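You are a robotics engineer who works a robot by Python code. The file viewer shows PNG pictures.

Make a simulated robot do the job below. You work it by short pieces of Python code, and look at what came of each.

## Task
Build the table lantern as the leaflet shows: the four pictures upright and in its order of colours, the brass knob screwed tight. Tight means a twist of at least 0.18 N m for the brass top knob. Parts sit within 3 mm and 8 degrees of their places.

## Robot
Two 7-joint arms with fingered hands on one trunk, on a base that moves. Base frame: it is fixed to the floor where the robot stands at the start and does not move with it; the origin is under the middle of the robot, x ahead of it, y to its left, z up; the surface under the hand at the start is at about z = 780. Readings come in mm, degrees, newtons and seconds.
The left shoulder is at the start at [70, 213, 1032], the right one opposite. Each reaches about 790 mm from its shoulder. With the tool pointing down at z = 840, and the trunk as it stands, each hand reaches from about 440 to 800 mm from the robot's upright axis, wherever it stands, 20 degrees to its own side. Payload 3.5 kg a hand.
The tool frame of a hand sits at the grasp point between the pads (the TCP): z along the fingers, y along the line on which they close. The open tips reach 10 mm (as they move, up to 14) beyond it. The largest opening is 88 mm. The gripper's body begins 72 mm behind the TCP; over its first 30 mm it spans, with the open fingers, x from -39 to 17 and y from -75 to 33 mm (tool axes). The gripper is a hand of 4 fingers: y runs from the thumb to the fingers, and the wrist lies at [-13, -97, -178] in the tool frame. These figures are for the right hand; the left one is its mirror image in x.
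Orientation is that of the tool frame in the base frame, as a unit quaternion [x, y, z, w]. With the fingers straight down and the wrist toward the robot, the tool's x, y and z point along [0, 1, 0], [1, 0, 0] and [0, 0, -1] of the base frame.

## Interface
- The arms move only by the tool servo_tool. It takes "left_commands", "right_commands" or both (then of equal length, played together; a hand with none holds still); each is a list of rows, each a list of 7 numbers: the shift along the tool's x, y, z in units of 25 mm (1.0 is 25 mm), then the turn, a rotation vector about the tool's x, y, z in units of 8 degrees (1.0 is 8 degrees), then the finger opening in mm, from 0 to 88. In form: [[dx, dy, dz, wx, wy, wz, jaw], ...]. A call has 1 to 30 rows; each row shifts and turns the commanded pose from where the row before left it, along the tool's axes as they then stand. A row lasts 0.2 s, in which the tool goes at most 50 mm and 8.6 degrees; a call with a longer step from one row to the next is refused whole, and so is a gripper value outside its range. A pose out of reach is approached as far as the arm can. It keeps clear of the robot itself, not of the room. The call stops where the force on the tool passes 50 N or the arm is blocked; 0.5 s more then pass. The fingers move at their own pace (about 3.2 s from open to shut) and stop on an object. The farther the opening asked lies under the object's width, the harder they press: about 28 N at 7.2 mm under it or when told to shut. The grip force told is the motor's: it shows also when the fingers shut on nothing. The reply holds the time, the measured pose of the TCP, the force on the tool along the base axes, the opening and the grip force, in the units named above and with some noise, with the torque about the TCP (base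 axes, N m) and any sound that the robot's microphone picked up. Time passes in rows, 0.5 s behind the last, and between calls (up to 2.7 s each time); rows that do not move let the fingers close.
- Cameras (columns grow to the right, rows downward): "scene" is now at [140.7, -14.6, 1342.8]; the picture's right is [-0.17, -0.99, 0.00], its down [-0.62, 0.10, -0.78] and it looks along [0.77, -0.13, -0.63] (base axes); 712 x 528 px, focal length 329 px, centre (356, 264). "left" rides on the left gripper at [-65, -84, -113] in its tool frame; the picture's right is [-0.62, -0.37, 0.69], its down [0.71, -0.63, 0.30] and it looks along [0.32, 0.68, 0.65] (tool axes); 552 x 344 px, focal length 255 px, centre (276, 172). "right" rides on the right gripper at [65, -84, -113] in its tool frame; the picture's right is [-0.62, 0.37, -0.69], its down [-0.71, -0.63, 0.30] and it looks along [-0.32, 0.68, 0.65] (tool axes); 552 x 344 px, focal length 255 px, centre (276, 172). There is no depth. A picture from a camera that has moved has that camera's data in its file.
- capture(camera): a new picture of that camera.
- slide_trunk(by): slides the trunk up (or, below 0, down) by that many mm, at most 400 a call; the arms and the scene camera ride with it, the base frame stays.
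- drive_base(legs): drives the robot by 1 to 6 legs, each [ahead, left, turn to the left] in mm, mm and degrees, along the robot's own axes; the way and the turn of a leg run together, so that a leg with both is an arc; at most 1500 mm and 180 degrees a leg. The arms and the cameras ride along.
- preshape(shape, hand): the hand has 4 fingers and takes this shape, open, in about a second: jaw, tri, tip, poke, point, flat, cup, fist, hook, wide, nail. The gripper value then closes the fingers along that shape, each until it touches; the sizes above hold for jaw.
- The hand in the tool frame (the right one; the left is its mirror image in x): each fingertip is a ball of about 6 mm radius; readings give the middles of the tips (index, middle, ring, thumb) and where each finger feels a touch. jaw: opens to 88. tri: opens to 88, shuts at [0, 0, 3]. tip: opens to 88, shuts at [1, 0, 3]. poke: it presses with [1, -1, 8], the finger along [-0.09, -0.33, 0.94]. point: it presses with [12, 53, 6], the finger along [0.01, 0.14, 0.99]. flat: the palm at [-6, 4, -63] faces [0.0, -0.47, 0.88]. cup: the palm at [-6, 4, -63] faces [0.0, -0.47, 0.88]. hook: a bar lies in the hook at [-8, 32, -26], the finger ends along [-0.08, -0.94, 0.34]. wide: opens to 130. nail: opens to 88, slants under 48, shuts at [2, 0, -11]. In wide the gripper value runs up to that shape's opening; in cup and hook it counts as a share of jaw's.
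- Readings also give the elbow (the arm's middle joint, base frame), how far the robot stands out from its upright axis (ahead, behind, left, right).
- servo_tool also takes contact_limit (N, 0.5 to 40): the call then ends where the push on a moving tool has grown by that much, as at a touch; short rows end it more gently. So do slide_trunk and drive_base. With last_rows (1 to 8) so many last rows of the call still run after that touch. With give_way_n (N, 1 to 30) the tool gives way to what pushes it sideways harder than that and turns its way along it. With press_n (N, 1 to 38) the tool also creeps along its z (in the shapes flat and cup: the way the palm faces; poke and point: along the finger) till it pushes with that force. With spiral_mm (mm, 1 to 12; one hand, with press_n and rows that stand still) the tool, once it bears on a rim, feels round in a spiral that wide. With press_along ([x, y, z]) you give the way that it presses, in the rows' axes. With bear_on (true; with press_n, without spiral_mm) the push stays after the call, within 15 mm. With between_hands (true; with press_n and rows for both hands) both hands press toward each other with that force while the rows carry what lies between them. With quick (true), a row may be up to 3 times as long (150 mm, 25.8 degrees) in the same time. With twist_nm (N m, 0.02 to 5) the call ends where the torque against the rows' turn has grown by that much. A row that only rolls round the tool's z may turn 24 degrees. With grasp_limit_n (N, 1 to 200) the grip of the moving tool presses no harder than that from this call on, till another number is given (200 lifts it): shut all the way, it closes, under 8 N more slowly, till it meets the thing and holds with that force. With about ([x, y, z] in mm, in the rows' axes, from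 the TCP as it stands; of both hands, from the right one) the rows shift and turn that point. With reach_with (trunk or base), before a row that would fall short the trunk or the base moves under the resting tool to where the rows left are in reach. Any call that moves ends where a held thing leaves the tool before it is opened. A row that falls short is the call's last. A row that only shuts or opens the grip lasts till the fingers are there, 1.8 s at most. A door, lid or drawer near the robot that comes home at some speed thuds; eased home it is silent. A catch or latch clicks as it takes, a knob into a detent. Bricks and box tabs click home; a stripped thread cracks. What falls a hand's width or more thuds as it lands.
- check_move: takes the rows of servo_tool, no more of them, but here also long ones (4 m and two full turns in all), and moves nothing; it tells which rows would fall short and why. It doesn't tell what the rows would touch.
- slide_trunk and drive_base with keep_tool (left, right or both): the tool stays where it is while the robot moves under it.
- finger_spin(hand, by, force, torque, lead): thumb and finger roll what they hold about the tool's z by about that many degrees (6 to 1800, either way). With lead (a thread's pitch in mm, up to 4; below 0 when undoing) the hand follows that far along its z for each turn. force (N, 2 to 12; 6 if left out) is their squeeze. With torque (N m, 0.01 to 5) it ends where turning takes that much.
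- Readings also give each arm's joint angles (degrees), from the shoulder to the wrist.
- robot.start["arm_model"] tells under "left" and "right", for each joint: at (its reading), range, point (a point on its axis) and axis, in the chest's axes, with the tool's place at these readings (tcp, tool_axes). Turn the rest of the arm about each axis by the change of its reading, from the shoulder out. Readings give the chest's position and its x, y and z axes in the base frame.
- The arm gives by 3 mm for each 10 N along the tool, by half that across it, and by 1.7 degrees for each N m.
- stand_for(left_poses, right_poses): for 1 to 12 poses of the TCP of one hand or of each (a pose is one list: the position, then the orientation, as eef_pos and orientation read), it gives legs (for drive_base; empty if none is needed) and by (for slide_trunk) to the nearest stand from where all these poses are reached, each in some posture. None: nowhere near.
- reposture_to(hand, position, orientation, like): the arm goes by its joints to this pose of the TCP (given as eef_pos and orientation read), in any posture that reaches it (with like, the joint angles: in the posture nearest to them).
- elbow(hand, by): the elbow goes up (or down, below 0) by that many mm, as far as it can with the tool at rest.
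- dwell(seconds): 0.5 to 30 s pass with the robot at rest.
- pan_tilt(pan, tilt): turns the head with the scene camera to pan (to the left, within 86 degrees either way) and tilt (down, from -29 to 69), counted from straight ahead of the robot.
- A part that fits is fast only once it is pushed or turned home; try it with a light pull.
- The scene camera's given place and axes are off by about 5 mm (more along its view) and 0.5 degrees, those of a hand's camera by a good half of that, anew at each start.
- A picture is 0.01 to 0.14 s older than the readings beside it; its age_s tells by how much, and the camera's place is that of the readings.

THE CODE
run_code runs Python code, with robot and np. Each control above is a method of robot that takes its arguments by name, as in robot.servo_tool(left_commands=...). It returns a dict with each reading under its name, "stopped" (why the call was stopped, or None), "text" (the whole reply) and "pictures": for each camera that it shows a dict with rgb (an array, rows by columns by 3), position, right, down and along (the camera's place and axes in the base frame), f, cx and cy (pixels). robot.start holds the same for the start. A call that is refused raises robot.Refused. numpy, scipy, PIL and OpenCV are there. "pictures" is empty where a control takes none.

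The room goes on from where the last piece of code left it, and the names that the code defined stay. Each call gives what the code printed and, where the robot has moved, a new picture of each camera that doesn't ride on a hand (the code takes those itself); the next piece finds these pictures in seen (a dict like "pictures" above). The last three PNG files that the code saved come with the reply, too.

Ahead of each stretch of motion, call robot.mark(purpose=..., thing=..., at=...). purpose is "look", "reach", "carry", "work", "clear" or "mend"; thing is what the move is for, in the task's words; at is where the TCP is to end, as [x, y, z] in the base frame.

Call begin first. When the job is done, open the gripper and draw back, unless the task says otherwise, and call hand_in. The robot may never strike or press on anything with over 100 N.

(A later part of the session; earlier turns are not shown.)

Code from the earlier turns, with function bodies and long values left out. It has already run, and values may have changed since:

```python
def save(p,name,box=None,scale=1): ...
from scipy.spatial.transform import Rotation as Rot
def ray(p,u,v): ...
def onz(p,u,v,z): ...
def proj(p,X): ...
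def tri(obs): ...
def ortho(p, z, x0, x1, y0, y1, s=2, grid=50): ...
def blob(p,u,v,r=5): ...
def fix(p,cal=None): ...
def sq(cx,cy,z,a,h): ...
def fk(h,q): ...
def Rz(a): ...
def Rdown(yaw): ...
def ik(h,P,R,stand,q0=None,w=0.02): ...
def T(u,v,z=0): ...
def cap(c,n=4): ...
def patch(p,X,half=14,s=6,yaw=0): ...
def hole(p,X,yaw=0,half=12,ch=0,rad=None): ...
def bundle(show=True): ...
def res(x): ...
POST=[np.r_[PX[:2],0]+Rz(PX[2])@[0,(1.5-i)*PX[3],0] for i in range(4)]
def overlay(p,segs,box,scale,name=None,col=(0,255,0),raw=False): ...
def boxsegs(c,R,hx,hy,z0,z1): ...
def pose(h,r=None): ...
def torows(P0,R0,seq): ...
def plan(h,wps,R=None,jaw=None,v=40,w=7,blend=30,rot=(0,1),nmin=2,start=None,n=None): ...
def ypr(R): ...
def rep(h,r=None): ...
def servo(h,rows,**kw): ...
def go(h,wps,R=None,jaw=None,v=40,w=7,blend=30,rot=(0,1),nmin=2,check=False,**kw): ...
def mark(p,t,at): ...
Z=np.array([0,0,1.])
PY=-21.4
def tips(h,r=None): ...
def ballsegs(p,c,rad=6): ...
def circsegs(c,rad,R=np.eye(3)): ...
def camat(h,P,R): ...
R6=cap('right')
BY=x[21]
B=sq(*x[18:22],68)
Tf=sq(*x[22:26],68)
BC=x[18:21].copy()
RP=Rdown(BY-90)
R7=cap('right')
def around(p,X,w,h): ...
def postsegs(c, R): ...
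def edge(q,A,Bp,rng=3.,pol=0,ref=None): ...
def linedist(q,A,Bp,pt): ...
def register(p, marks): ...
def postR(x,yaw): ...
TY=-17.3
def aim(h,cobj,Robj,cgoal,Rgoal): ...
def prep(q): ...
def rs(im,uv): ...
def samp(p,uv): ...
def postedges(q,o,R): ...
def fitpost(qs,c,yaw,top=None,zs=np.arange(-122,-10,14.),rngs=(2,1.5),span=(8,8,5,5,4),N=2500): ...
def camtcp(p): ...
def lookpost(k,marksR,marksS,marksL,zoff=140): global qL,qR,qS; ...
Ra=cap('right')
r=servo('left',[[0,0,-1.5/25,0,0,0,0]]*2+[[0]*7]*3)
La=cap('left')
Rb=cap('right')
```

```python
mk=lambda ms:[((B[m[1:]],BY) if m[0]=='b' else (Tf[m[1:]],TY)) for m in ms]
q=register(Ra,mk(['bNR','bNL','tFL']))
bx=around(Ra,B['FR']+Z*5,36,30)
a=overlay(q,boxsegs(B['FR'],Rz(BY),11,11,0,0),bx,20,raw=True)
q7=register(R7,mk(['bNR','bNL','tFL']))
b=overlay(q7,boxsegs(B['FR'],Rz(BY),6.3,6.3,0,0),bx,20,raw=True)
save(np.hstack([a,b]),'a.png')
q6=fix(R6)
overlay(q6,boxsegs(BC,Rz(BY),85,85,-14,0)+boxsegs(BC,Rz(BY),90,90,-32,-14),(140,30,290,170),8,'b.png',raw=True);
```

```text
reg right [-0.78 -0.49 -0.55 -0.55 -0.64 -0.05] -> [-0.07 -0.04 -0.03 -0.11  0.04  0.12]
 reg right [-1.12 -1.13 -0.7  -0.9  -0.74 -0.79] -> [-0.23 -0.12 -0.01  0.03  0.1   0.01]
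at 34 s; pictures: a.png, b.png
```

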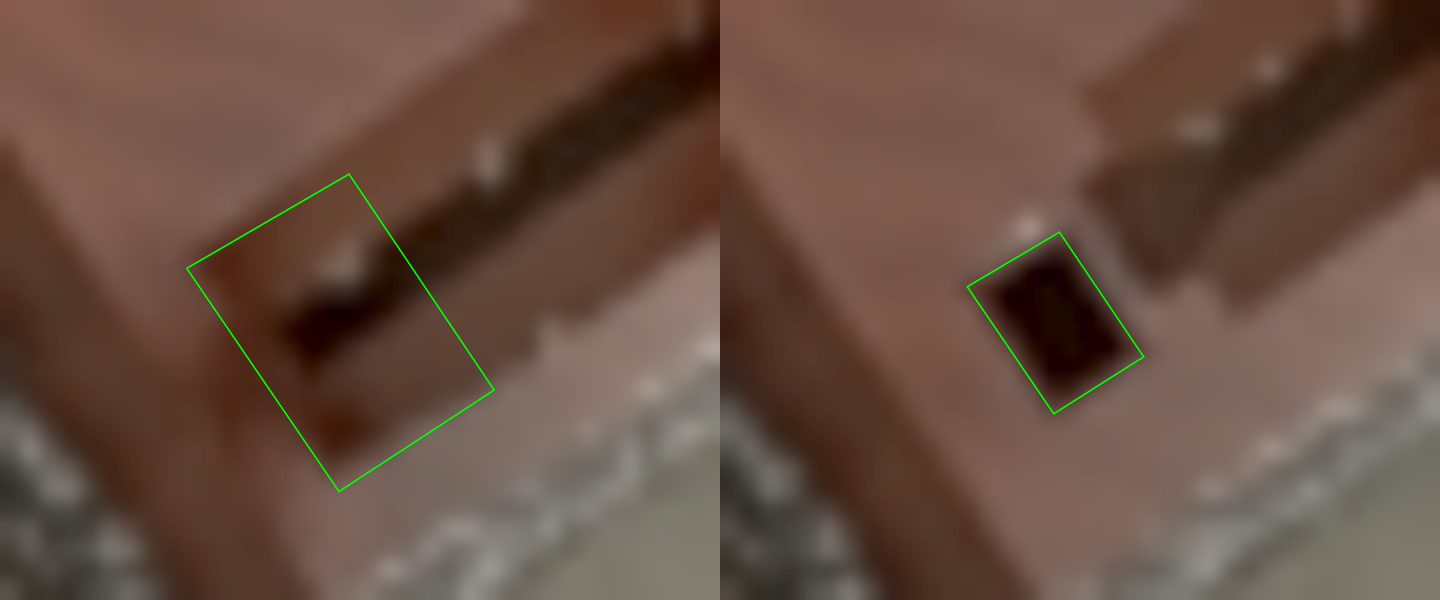

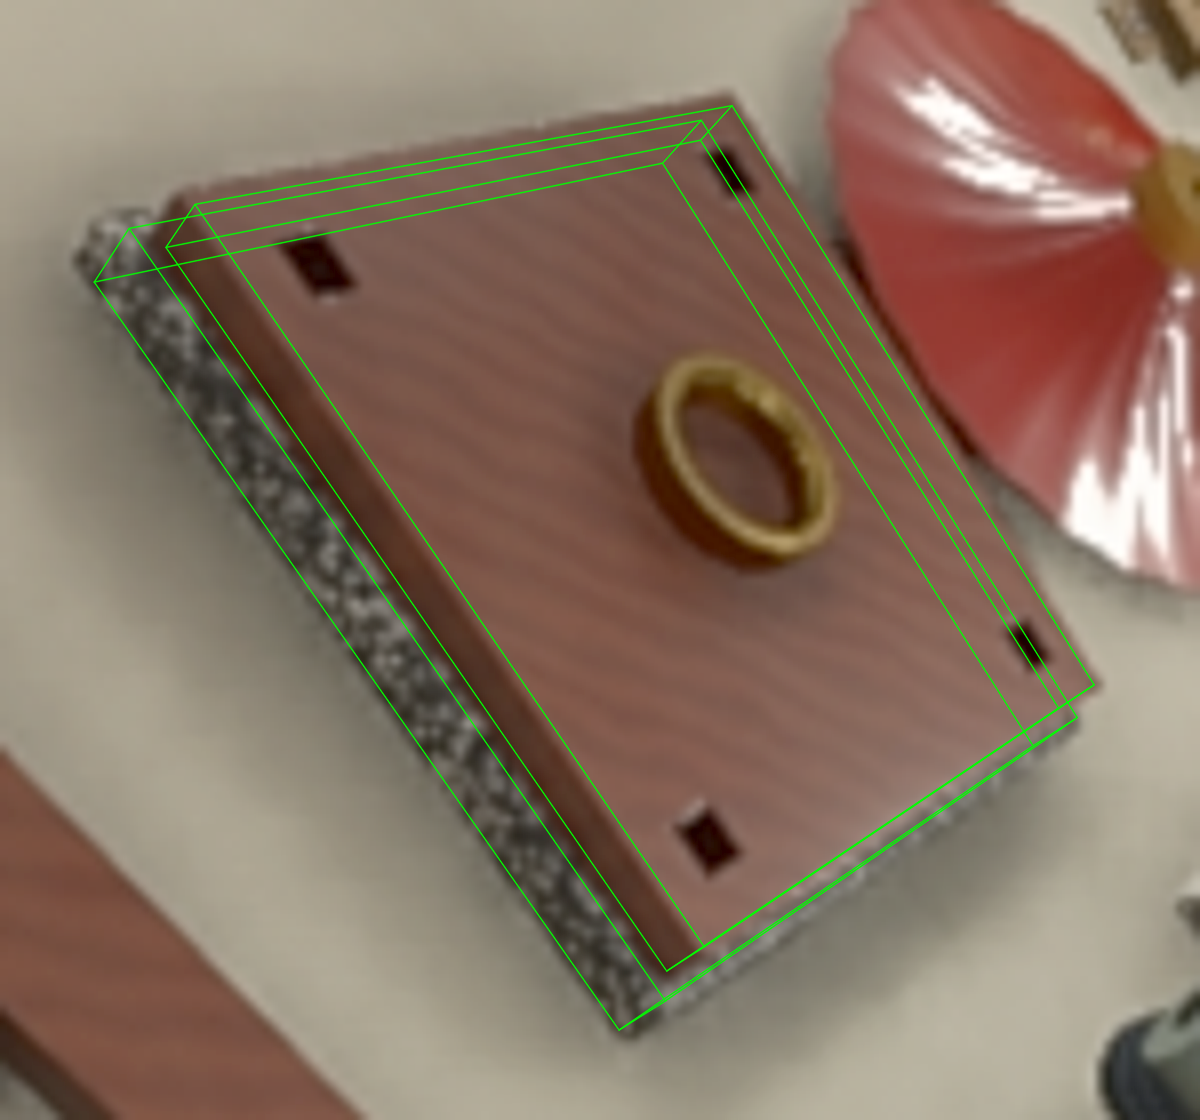

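```python
r=servo('left',[[0,0,3/25,0,0,0,0]]+[[0]*7]*6,press_n=28,grasp_limit_n=200);print(r['text'].split('head pan')[1],r['left_fingertips'])
La=cap('left');Rb=cap('right')
q=register(Rb,mk(['bNR','bNL','tFL']))
overlay(q,boxsegs(B['FR'],Rz(BY),11,11,0,0),bx,20,'b.png',raw=True);overlay(La,[],(255,170,455,300),5,'a.png');
```

```text
left t 35.8 pos [728.6 -96.5 951.2] yaw/lean [-117.19    1.18   -1.46] F [0.3, 1.2, 28.3] M [0.23, -0.06, 0.06] w 9.9 g 28.3 stopped: None
    left_mean force : [0.03, 1.97, 22.33]
    left_touch : [[-5.3, 7.1, 2.9], [6.7, 7.0, 2.7], None, [-0.4, -13.4, 0.9]]
    right_mean force : [0.06, -0.31, 0.05]
    left joints allow a turn about the tool's z of : [30.0, -20.0]
, tilt: [8.0, 51.9] [[-6.2, 9.4, 3.5], [7.2, 9.6, 2.5], [21.7, -4.2, -55.3], [-2.0, -13.7, 2.6]]
 reg right [-0.32 -0.62  0.02 -0.28 -0.25 -0.35] -> [-0.12 -0.16  0.13  0.1  -0.    0.01]
at 36 s; pictures: scene, b.png, a.png
```

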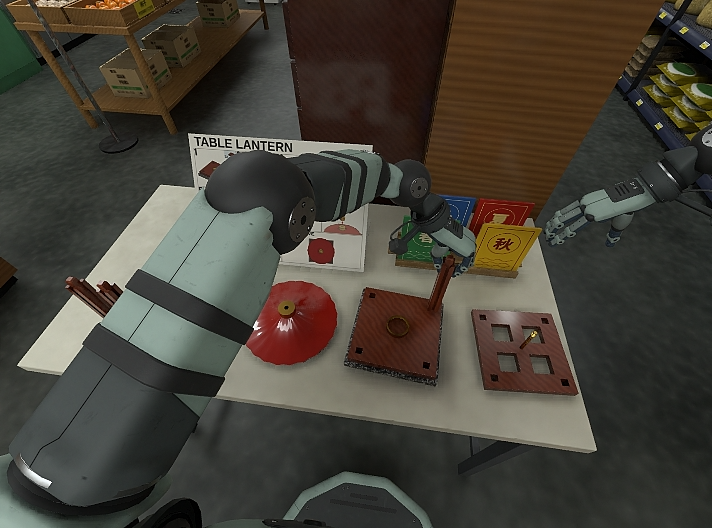

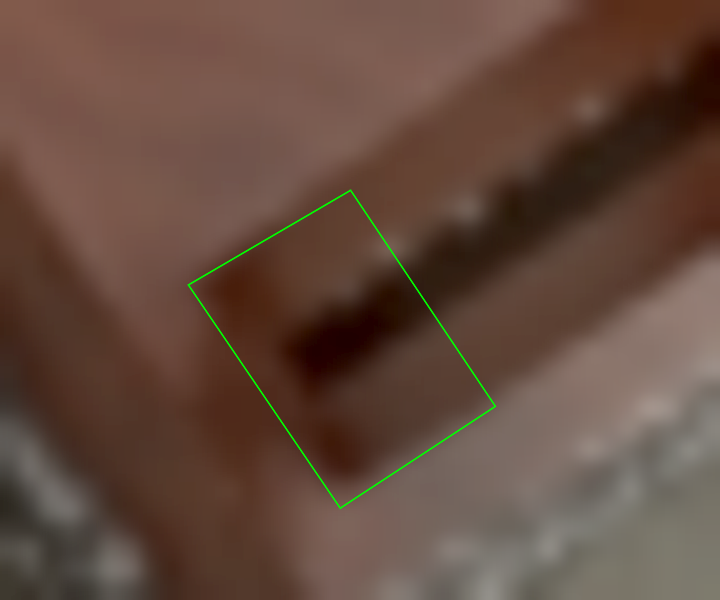

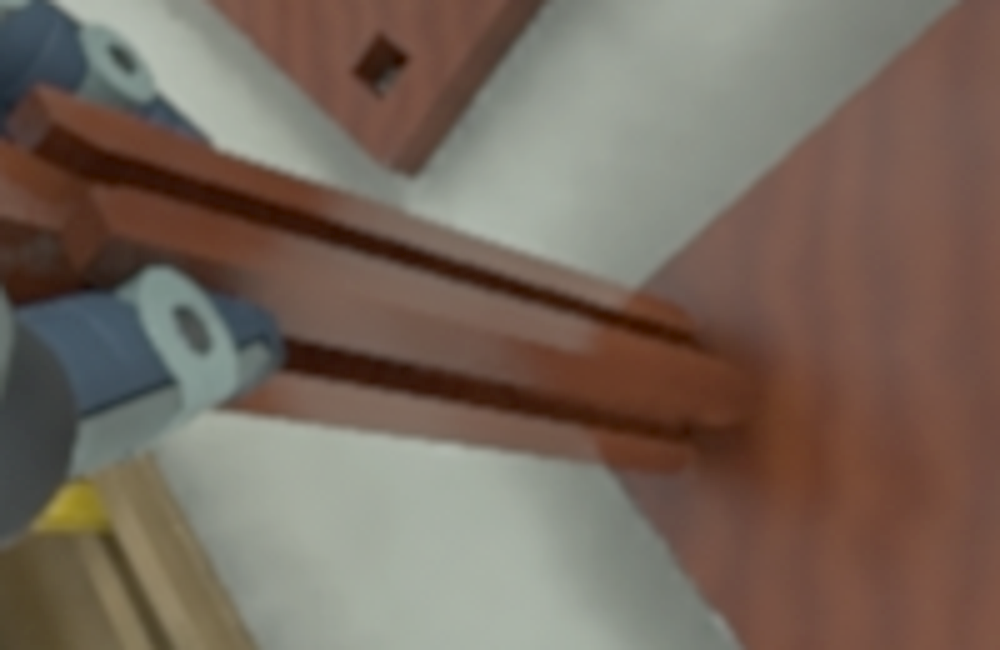

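```python
P,R=pose('left');mark('clear','first post',P+Z*70)
r=servo('left',[[0,0,-4.5/25,0,0,0,0]]*2+[[0,0,0,0,0,0,42]],grasp_limit_n=12)
P,R=pose('left')
PO=np.array([1.0,-1.2,0])
def fetchpost(i,name):
    P,R=pose('left');mark('reach',name,POST[i]+Z*935)
    tgt=POST[i]+PO+Rdown(PY)@[0,2,0]
    rows=plan('left',[np.r_[P[:2],1045],tgt+Z*1030,tgt+Z*995],Rdown(PY),42,w=8,blend=25,rot=(.1,.95))
    t=robot.check_move(left_commands=rows)['text'].split('\n')[0];print(len(rows),t)
    if 'every row' not in t: return
    servo('left',rows)
    Lx=cap('left');q=fix(Lx);P,R=pose('left');print('camtcp-reading',camtcp(Lx)-P)
    c=POST[i]+PO+Z*796
    cc,RR=fitpost([q],c,PY,span=(3,3,3,3,2),N=600,zs=np.arange(-150,-10,14.));print(cc-c,ypr(RR))
    overlay(q,postsegs(cc,RR)[:12],(225,150,475,320),5,'a.png',raw=True);save(Lx,'b.png',None,2)
    return cc,RR,Lx
o=fetchpost(2,'second post')
```

```text
left t 38.3 pos [729.  -94.5 944.8] yaw/lean [-117.19    0.54   -1.19] F [0.0, -0.2, 0.4] M [0.03, 0.02, -0.01] w 43.0 g 0.1 stopped: None
    left joints allow a turn about the tool's z of : [30.0, -20.0]
20 every row is in reach
left t 44.0 pos [813.8 462.5 995.6] yaw/lean [-21.44  -0.35  -0.1 ] F [-0.4, 0.5, -0.7] M [-0.01, 0.05, -0.02] w 42.9 g 0.1 stopped: None
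    left joints allow a turn about the tool's z of : [170.0, -260.0]
camtcp-reading [-0.44  0.2   0.93]
post fit [812.62 465.77 813.21 465.95  -1.91] coarse [815.35 466.65 811.95 465.4   -1.69] score 4.13 n 57 med res px 0.18
[-0.07 -0.35  0.  ] [-23.31  -0.21  -0.06]
at 44 s; pictures: scene, a.png, b.png
```

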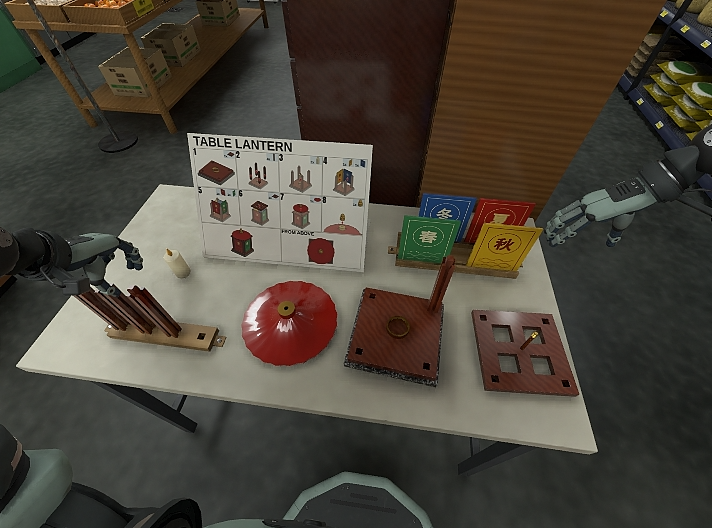

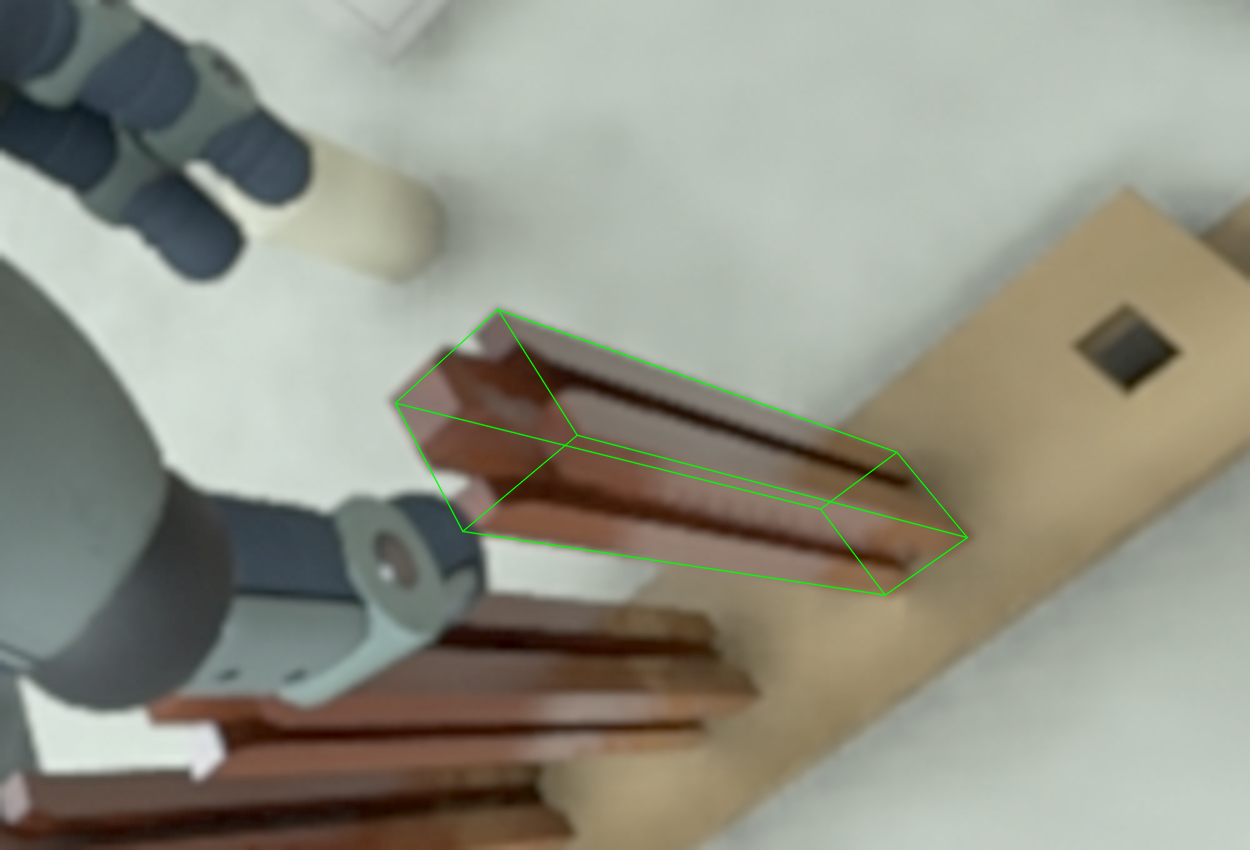

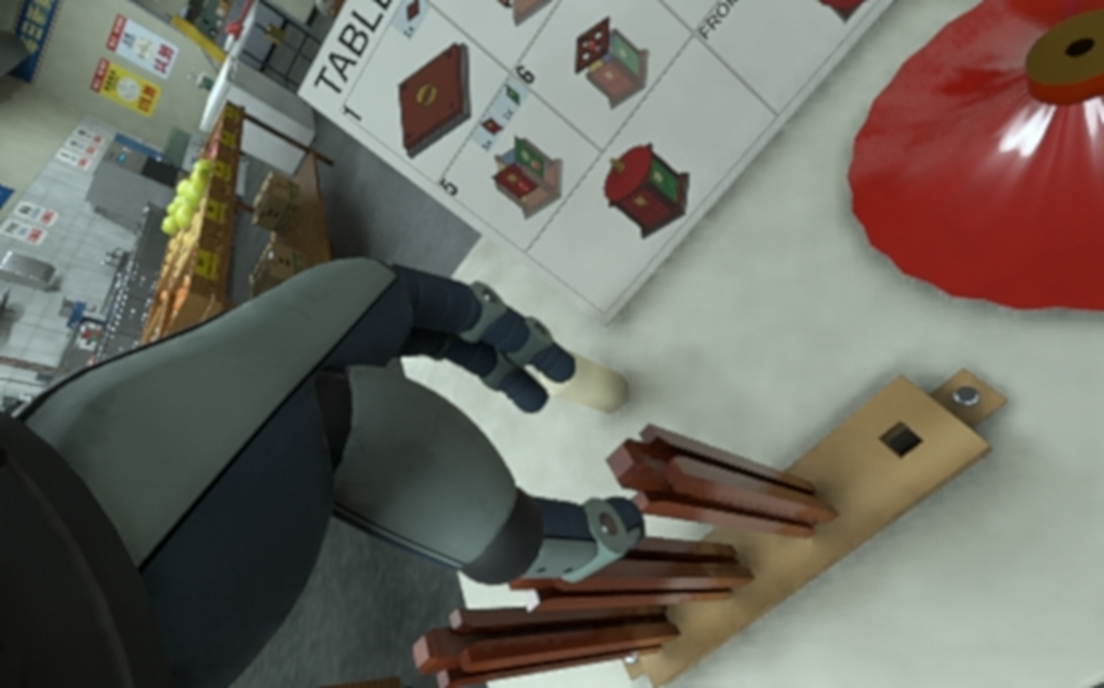

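```python
def takepost(o,k,name,via=[],zc=1021,off=np.array([0,-4.,0])):
    cc,RR,Lx=o;P,R=pose('left')
    G=cc-RR[:,2]*140+Rdown(PY)@[0,3,0]-(camtcp(Lx)-P)*.5;G[2]=936
    rows=plan('left',[G+Z*35,G],Rdown(PY),36,v=20,blend=10)+[[0]*7]*2
    r=servo('left',rows,grasp_limit_n=12)
    if r['stopped'] or not 9<r['left_width']<24: return
    P,R=pose('left');H=B[k]-RP@off+Z*161
    mark('carry',name,H-Z*21)
    up=[(P+Z*z,R,0) for z in (3,9,18,30)]
    rows=torows(P,R,up)+plan('left',[np.r_[P[:2],zc]]+via+[np.r_[H[:2],zc],H],RP,0,w=8,rot=(.1,.9),start=up[-1][:2])
    t=robot.check_move(left_commands=rows)['text'].split('\n')[0];print(len(rows),t)
    if 'every row' not in t: return
    servo('left',rows);return True
if takepost(o,'NR','second post'):
    cc,RR=lookpost('NR',['bNL','tFL','tNL'],['bNL','tNL','tFL'],['tNL'])
```

```text
left t 47.3 pos [817.9 467.1 937.2] yaw/lean [-21.44   0.03   0.16] F [-0.2, -0.7, 0.1] M [-0.01, 0.03, -0.03] w 17.8 g 11.8 stopped: None
    left_mean force : [-0.15, -0.07, 0.41]
    left_touch : [[-6.8, 8.3, 2.5], [6.8, 11.7, 2.4], None, [1.5, -11.6, 2.6]]
    right_mean force : [0.1, -0.28, -0.17]
    left joints allow a turn about the tool's z of : [160.0, -260.0]
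22 every row is in reach
left t 52.9 pos [605.1 -36.1 973.3] yaw/lean [-116.49   -0.11    0.03] F [0.9, -0.5, 0.0] M [0.01, -0.01, 0.0] w 17.8 g 12.2 stopped: None
    left_touch : [[-7.2, 9.1, 2.4], [6.8, 10.4, 2.8], None, [0.1, -11.9, 2.0]]
    left joints allow a turn about the tool's z of : [80.0, -40.0]
 reg left [-0.13 -0.45] -> [-0.01 -0.04]
 reg right [-0.26 -1.2  -0.27 -1.05 -0.81 -1.7 ] -> [-0.04 -0.01  0.12  0.09 -0.07 -0.17]
 reg scene [ 0.14  0.26  0.43  0.42  2.01 -0.7 ] -> [-0.15  0.07 -0.05  0.16  1.57 -0.86]
post fit [602.82 -32.07 603.09 -34.77  -7.65] coarse [602.7  -32.03 602.8  -33.97  -5.51] score 10.38 n 117 med res px 0.19
camtcp-reading [-0.71  0.38  1.01] in tool [ -3.56  -2.65 140.01] [-124.34   -0.1     0.96] tip-hole [-4.43 -1.49  5.01]
at 53 s; pictures: scene, a.png, b.png
```

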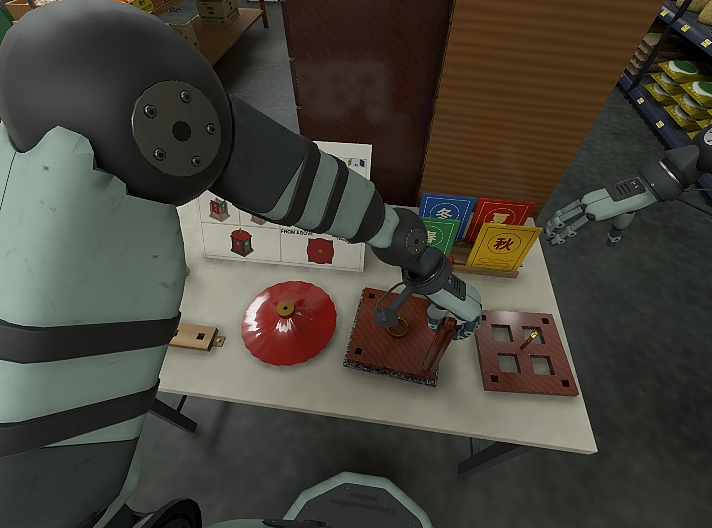

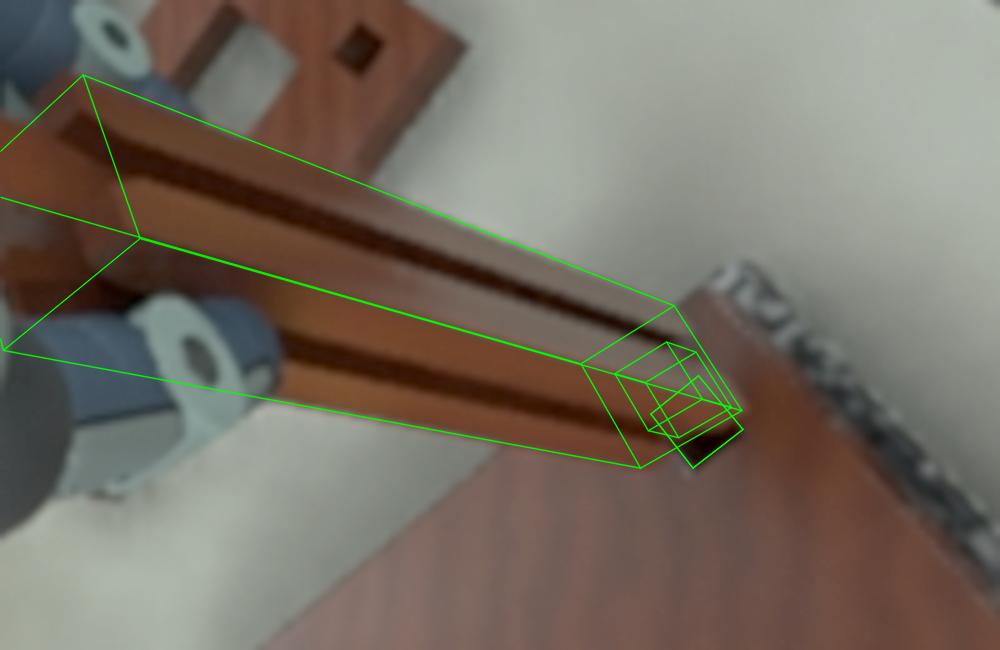

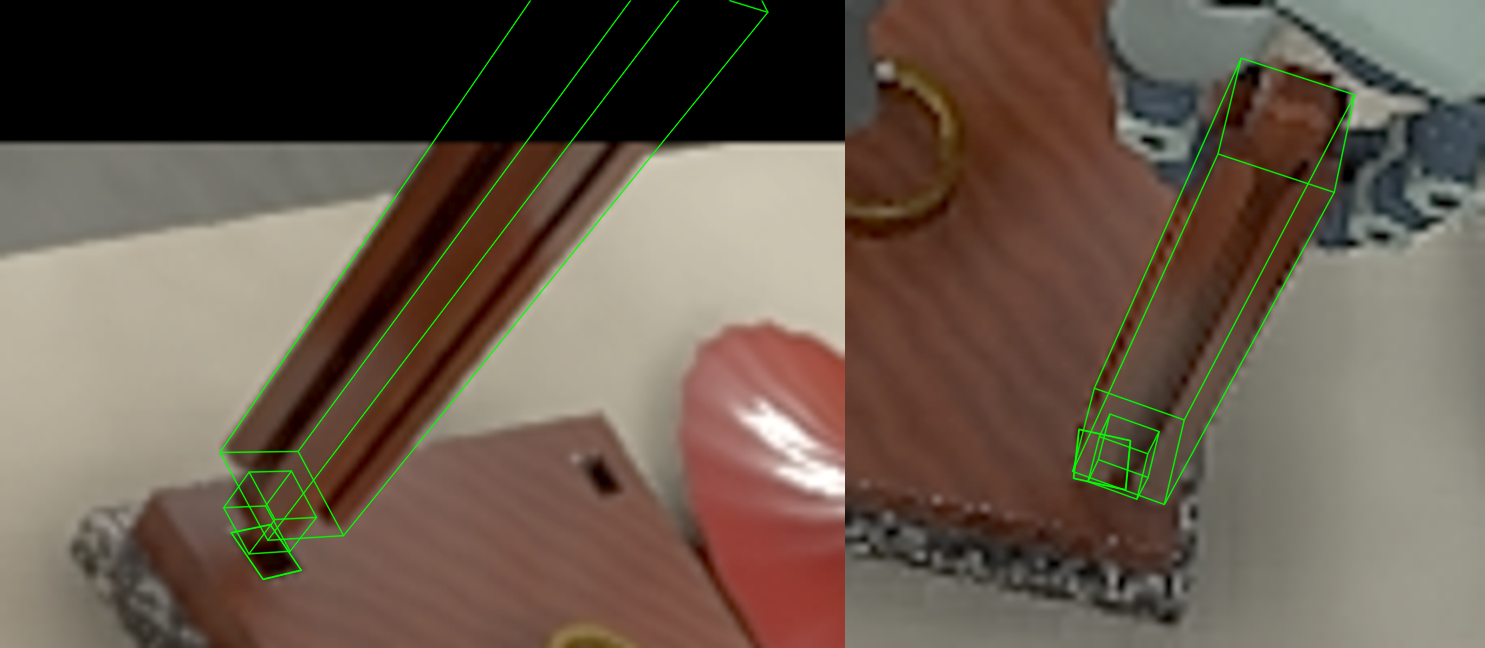

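```python
def alignpost(k,cc,RR,g=.9):
    P,R=pose('left');tip=cc+RR[:,2]*14
    D=Rot.from_rotvec(Rot.from_matrix(RP@RR.T).as_rotvec()*g).as_matrix()
    go('left',[B[k]+Z*3.5+D@(P-tip)],D@R,v=4,w=4,nmin=2)
def sinkpost(k,cc,RR):
    P,R=pose('left');d=B[k]-(cc+RR[:,2]*14);dz=-d[2];d[2]=0
    seq=[(P+d*.9,R,0),(P+d*.9-Z*1,R,0)]+[(P+d*.9-Z*(1+3*i),R,0) for i in range(1,int((dz+14+6)/3)+1)]
    return servo('left',torows(P,R,seq),contact_limit=6)
M=(['bNL','tFL','tNL'],['bNL','tNL'],['tNL'])
alignpost('NR',cc,RR)
cc,RR=lookpost('NR',*M)
if np.linalg.norm((cc+RR[:,2]*14-B['NR'])[:2])<3.5 and abs(ypr(RR)[0]-(BY-90))<3:
    sinkpost('NR',cc,RR);cc,RR=lookpost('NR',*M)
```

```text
left t 53.7 pos [610.  -31.1 971.3] yaw/lean [-109.92    0.24   -0.62] F [0.2, -0.4, -0.3] M [-0.01, 0.02, 0.03] w 17.8 g 12.7 stopped: None
    left_touch : [[-7.3, 8.9, 2.7], [6.6, 11.5, 4.0], None, [0.1, -12.5, 1.3]]
    left joints allow a turn about the tool's z of : [90.0, -30.0]
 reg left [0.19 0.11] -> [0.02 0.01]
 reg right [-0.16 -1.18 -0.25 -1.15 -0.72 -1.7 ] -> [ 0.    0.01  0.09  0.04 -0.09 -0.13]
 reg scene [0.15 0.29 0.34 0.46] -> [-0.04 -0.03  0.05  0.06]
post fit [608.4  -30.3  607.95 -30.16  -1.11] coarse [608.23 -30.23 607.7  -29.37   0.78] score 9.3 n 107 med res px 0.15
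camtcp-reading [-0.24 -0.95  0.94] in tool [ -2.85  -1.44 140.02] [-117.8     0.16   -0.05] tip-hole [1.21 0.04 2.96]
left t 55.9 pos [608.6 -31.8 952.9] yaw/lean [-109.46    0.18   -0.96] F [0.4, -1.3, 5.6] M [0.01, 0.02, -0.04] w 18.1 g 11.8 stopped: None
    left_touch : [[-8.3, 8.7, 2.9], [8.4, 11.5, 2.2], None, [-0.2, -11.8, 2.3]]
    left joints allow a turn about the tool's z of : [80.0, -30.0]
 reg left [-1.08 -1.53] -> [-0.07 -0.08]
 reg right [-0.22 -1.28 -0.27 -1.18 -0.8  -1.82] -> [-0.02 -0.    0.12  0.07 -0.08 -0.16]
 reg scene [0.18 0.22 0.37 0.41] -> [-0.04 -0.04  0.06  0.07]
post fit [608.05 -31.43 606.58 -30.45  -0.83] coarse [608.07 -31.74 606.35 -30.09   0.46] score 9.33 n 109 med res px 0.19
camtcp-reading [0.38 1.27 0.42] in tool [ -1.85  -2.23 140.03] [-117.52    0.52   -0.35] tip-hole [  0.95  -1.17 -15.46]
at 56 s; pictures: scene, a.png, b.png
```

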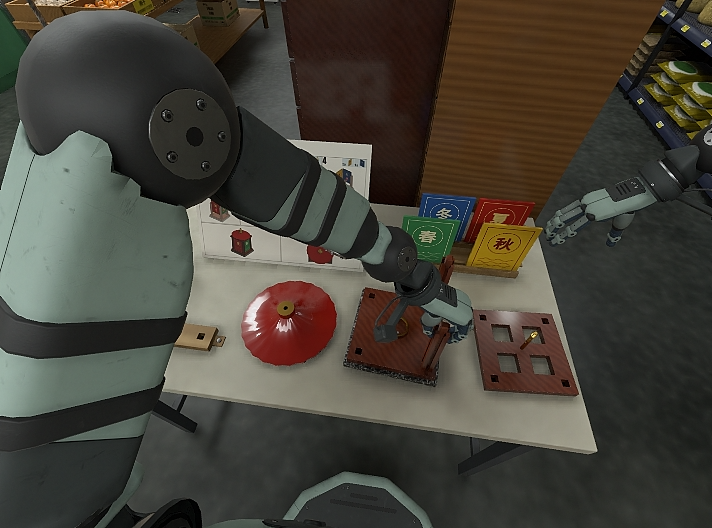

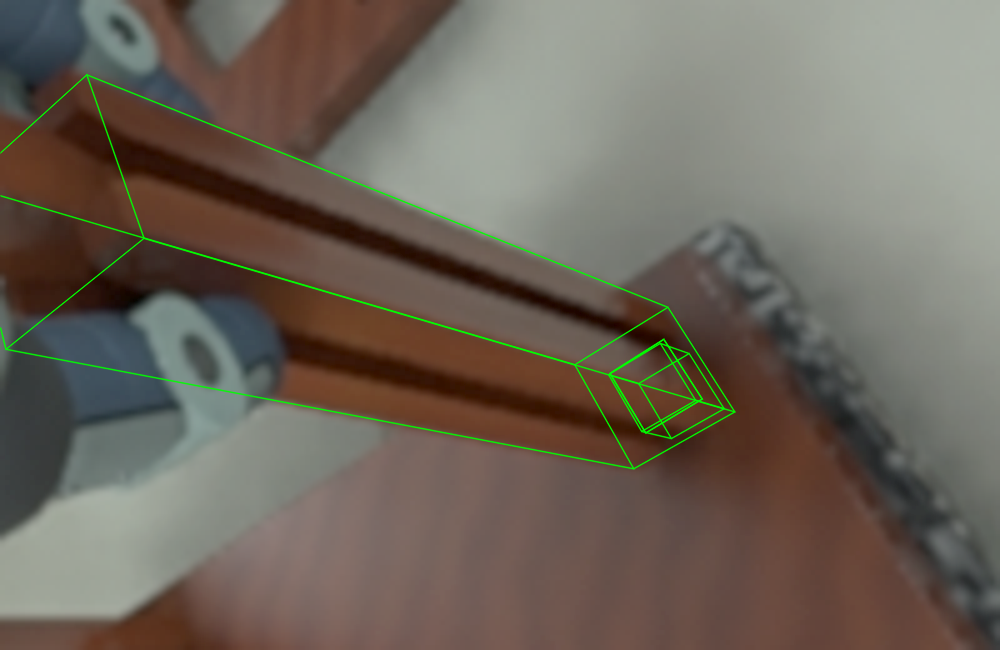

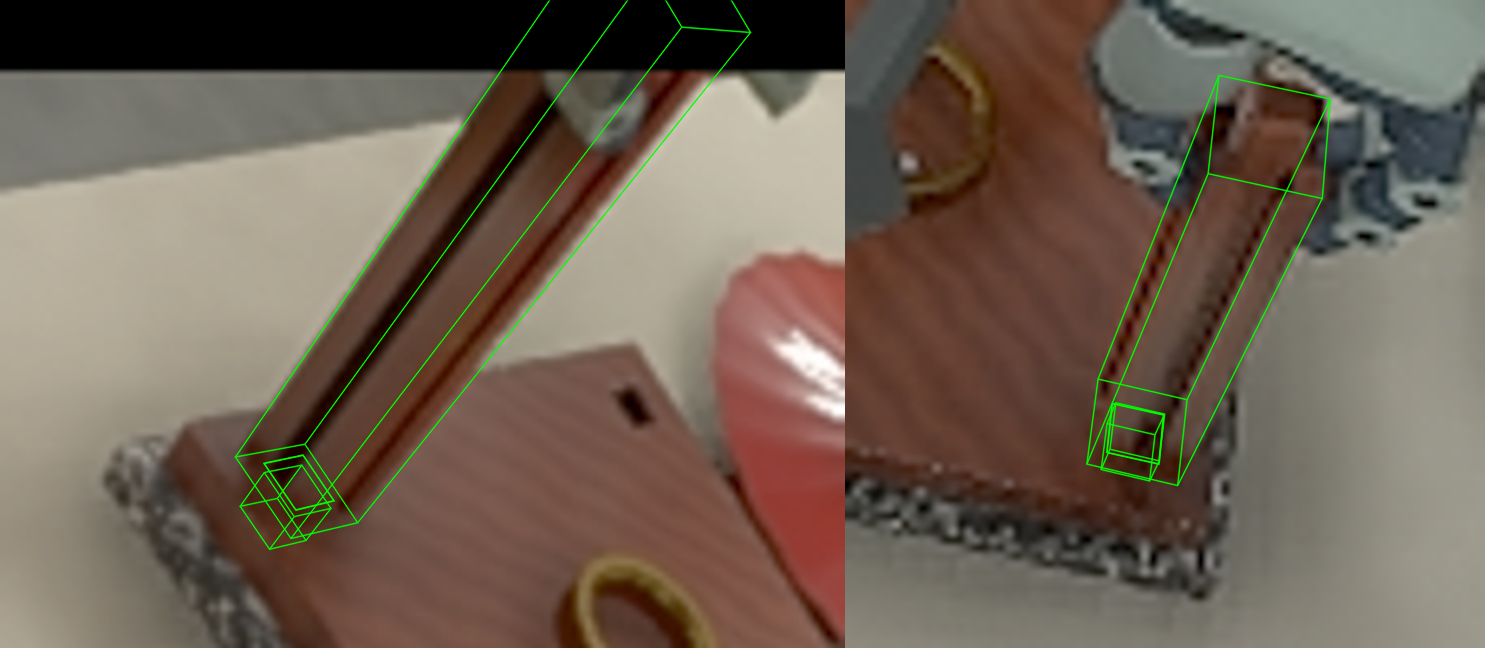

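```python
P,R=pose('left');mark('clear','second post',P+Z*70)
r=servo('left',[[0,0,0,0,0,0,42]])
o=fetchpost(1,'third post')
```

```text
left t 58.5 pos [608.7 -32.1 953.1] yaw/lean [-109.45    0.11   -0.72] F [0.5, -0.9, 0.2] M [-0.04, -0.03, -0.01] w 41.9 g 0.1 stopped: None
    left_mean force : [-0.12, -0.08, 0.36]
    right_mean force : [0.04, 0.04, -0.16]
    left joints allow a turn about the tool's z of : [90.0, -30.0]
20 every row is in reach
left t 63.7 pos [838.  520.1 991.5] yaw/lean [-21.76   0.35  -0.32] F [-0.7, 0.0, 0.5] M [-0.02, -0.02, 0.04] w 42.0 g 0.1 stopped: None
    left joints allow a turn about the tool's z of : [80.0, -280.0]
camtcp-reading [-0.8   1.    1.47]
post fit [833.56 521.92 834.78 522.36  -0.91] coarse [836.81 522.87 832.75 521.71  -1.47] score 4.1 n 57 med res px 0.12
[-1.1  -0.26  0.  ] [-22.31  -0.44  -0.16]
at 64 s; pictures: scene, a.png, b.png
```

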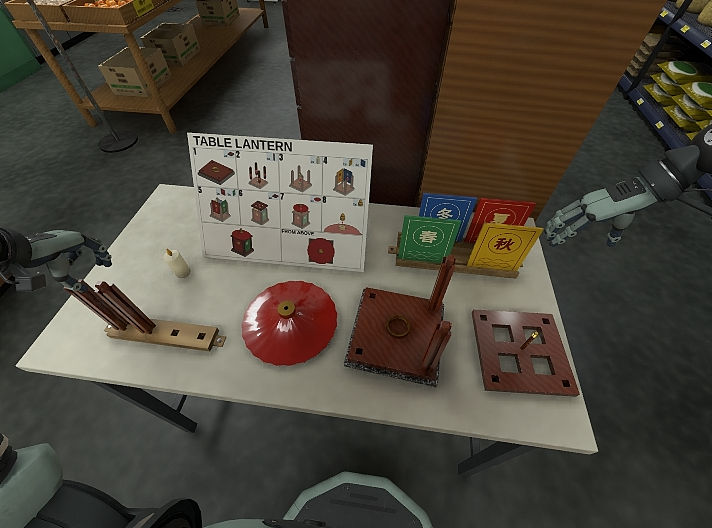

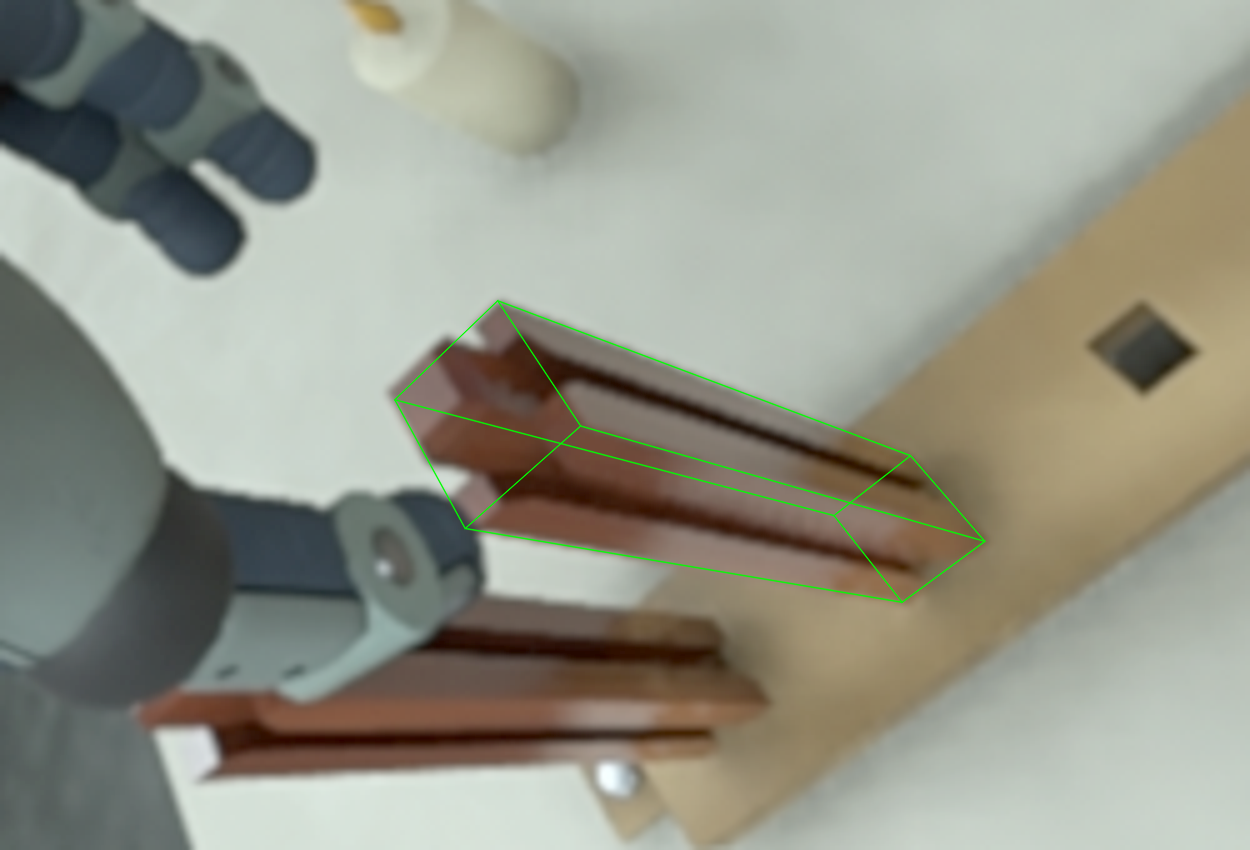

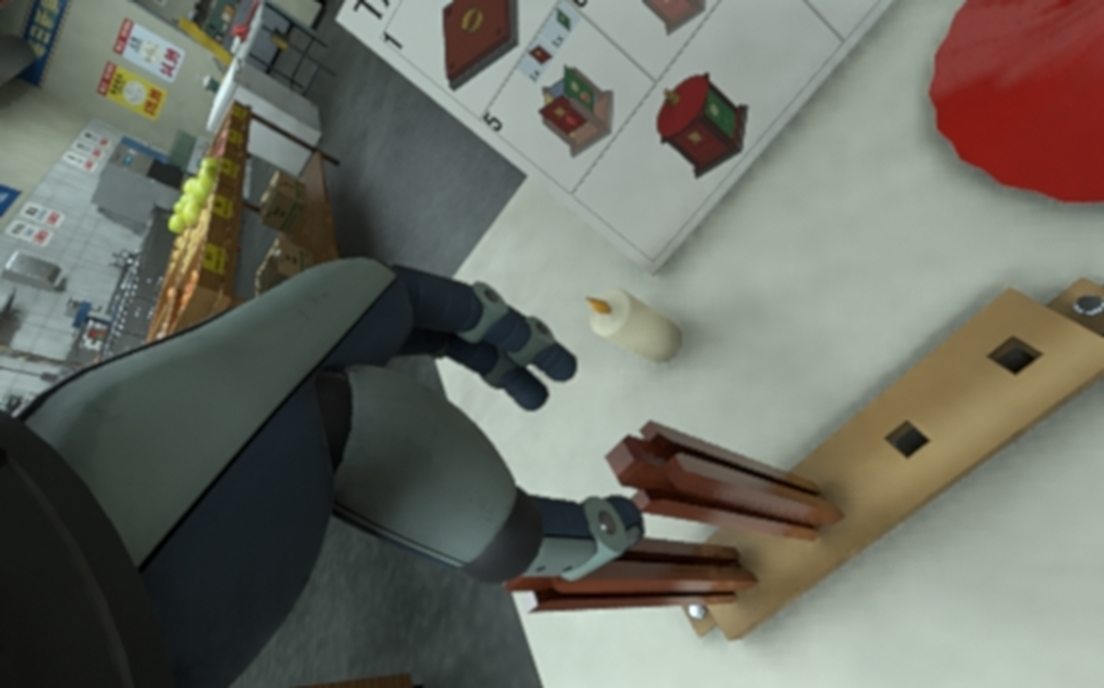

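```python
LC1=o[2]
if takepost(o,'FL','third post',off=np.array([-1.5,-2.5,0])):
    M=(['tFL','tNL','tFR'],['tNL','tFL'],[])
    cc,RR=lookpost('FL',*M)
```

```text
left t 67.0 pos [837.4 522.3 937. ] yaw/lean [-21.19  -0.19   0.28] F [0.8, 0.0, 0.3] M [-0.02, 0.01, -0.01] w 13.6 g 12.1 stopped: None
    left_mean force : [-0.03, 0.31, 0.22]
    left_touch : [[-6.5, 6.9, 4.0], [7.6, 8.9, 3.0], None, [0.3, -13.8, 2.0]]
    right_mean force : [0.18, 0.09, 0.13]
    left joints allow a turn about the tool's z of : [180.0, -270.0]
21 every row is in reach
left t 72.2 pos [789.8  26.3 975.8] yaw/lean [-116.96    0.14   -0.39] F [1.0, -0.9, 0.5] M [-0.03, 0.04, 0.02] w 14.0 g 12.5 stopped: None
    left_touch : [[-8.0, 6.7, 4.1], [7.4, 9.2, 3.1], None, [0.1, -14.6, 2.5]]
    left joints allow a turn about the tool's z of : [20.0, -40.0]
 reg right [-0.24 -1.03 -0.69 -1.67 -0.62 -0.86] -> [ 0.02 -0.   -0.04 -0.21  0.04  0.08]
 reg scene [0.39 0.39 0.32 0.26] -> [ 0.03  0.05 -0.   -0.02]
post fit [792.76  26.7  790.56  30.25  -3.93] coarse [793.14  26.   790.02  31.38  -4.11] score 7.57 n 94 med res px 0.17
camtcp-reading [0.13 1.1  3.06] in tool [  1.71  -2.39 140.03] [-120.63    0.79   -1.27] tip-hole [ 3.13 -3.68  7.48]
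at 72 s; pictures: scene, a.png, b.png
```

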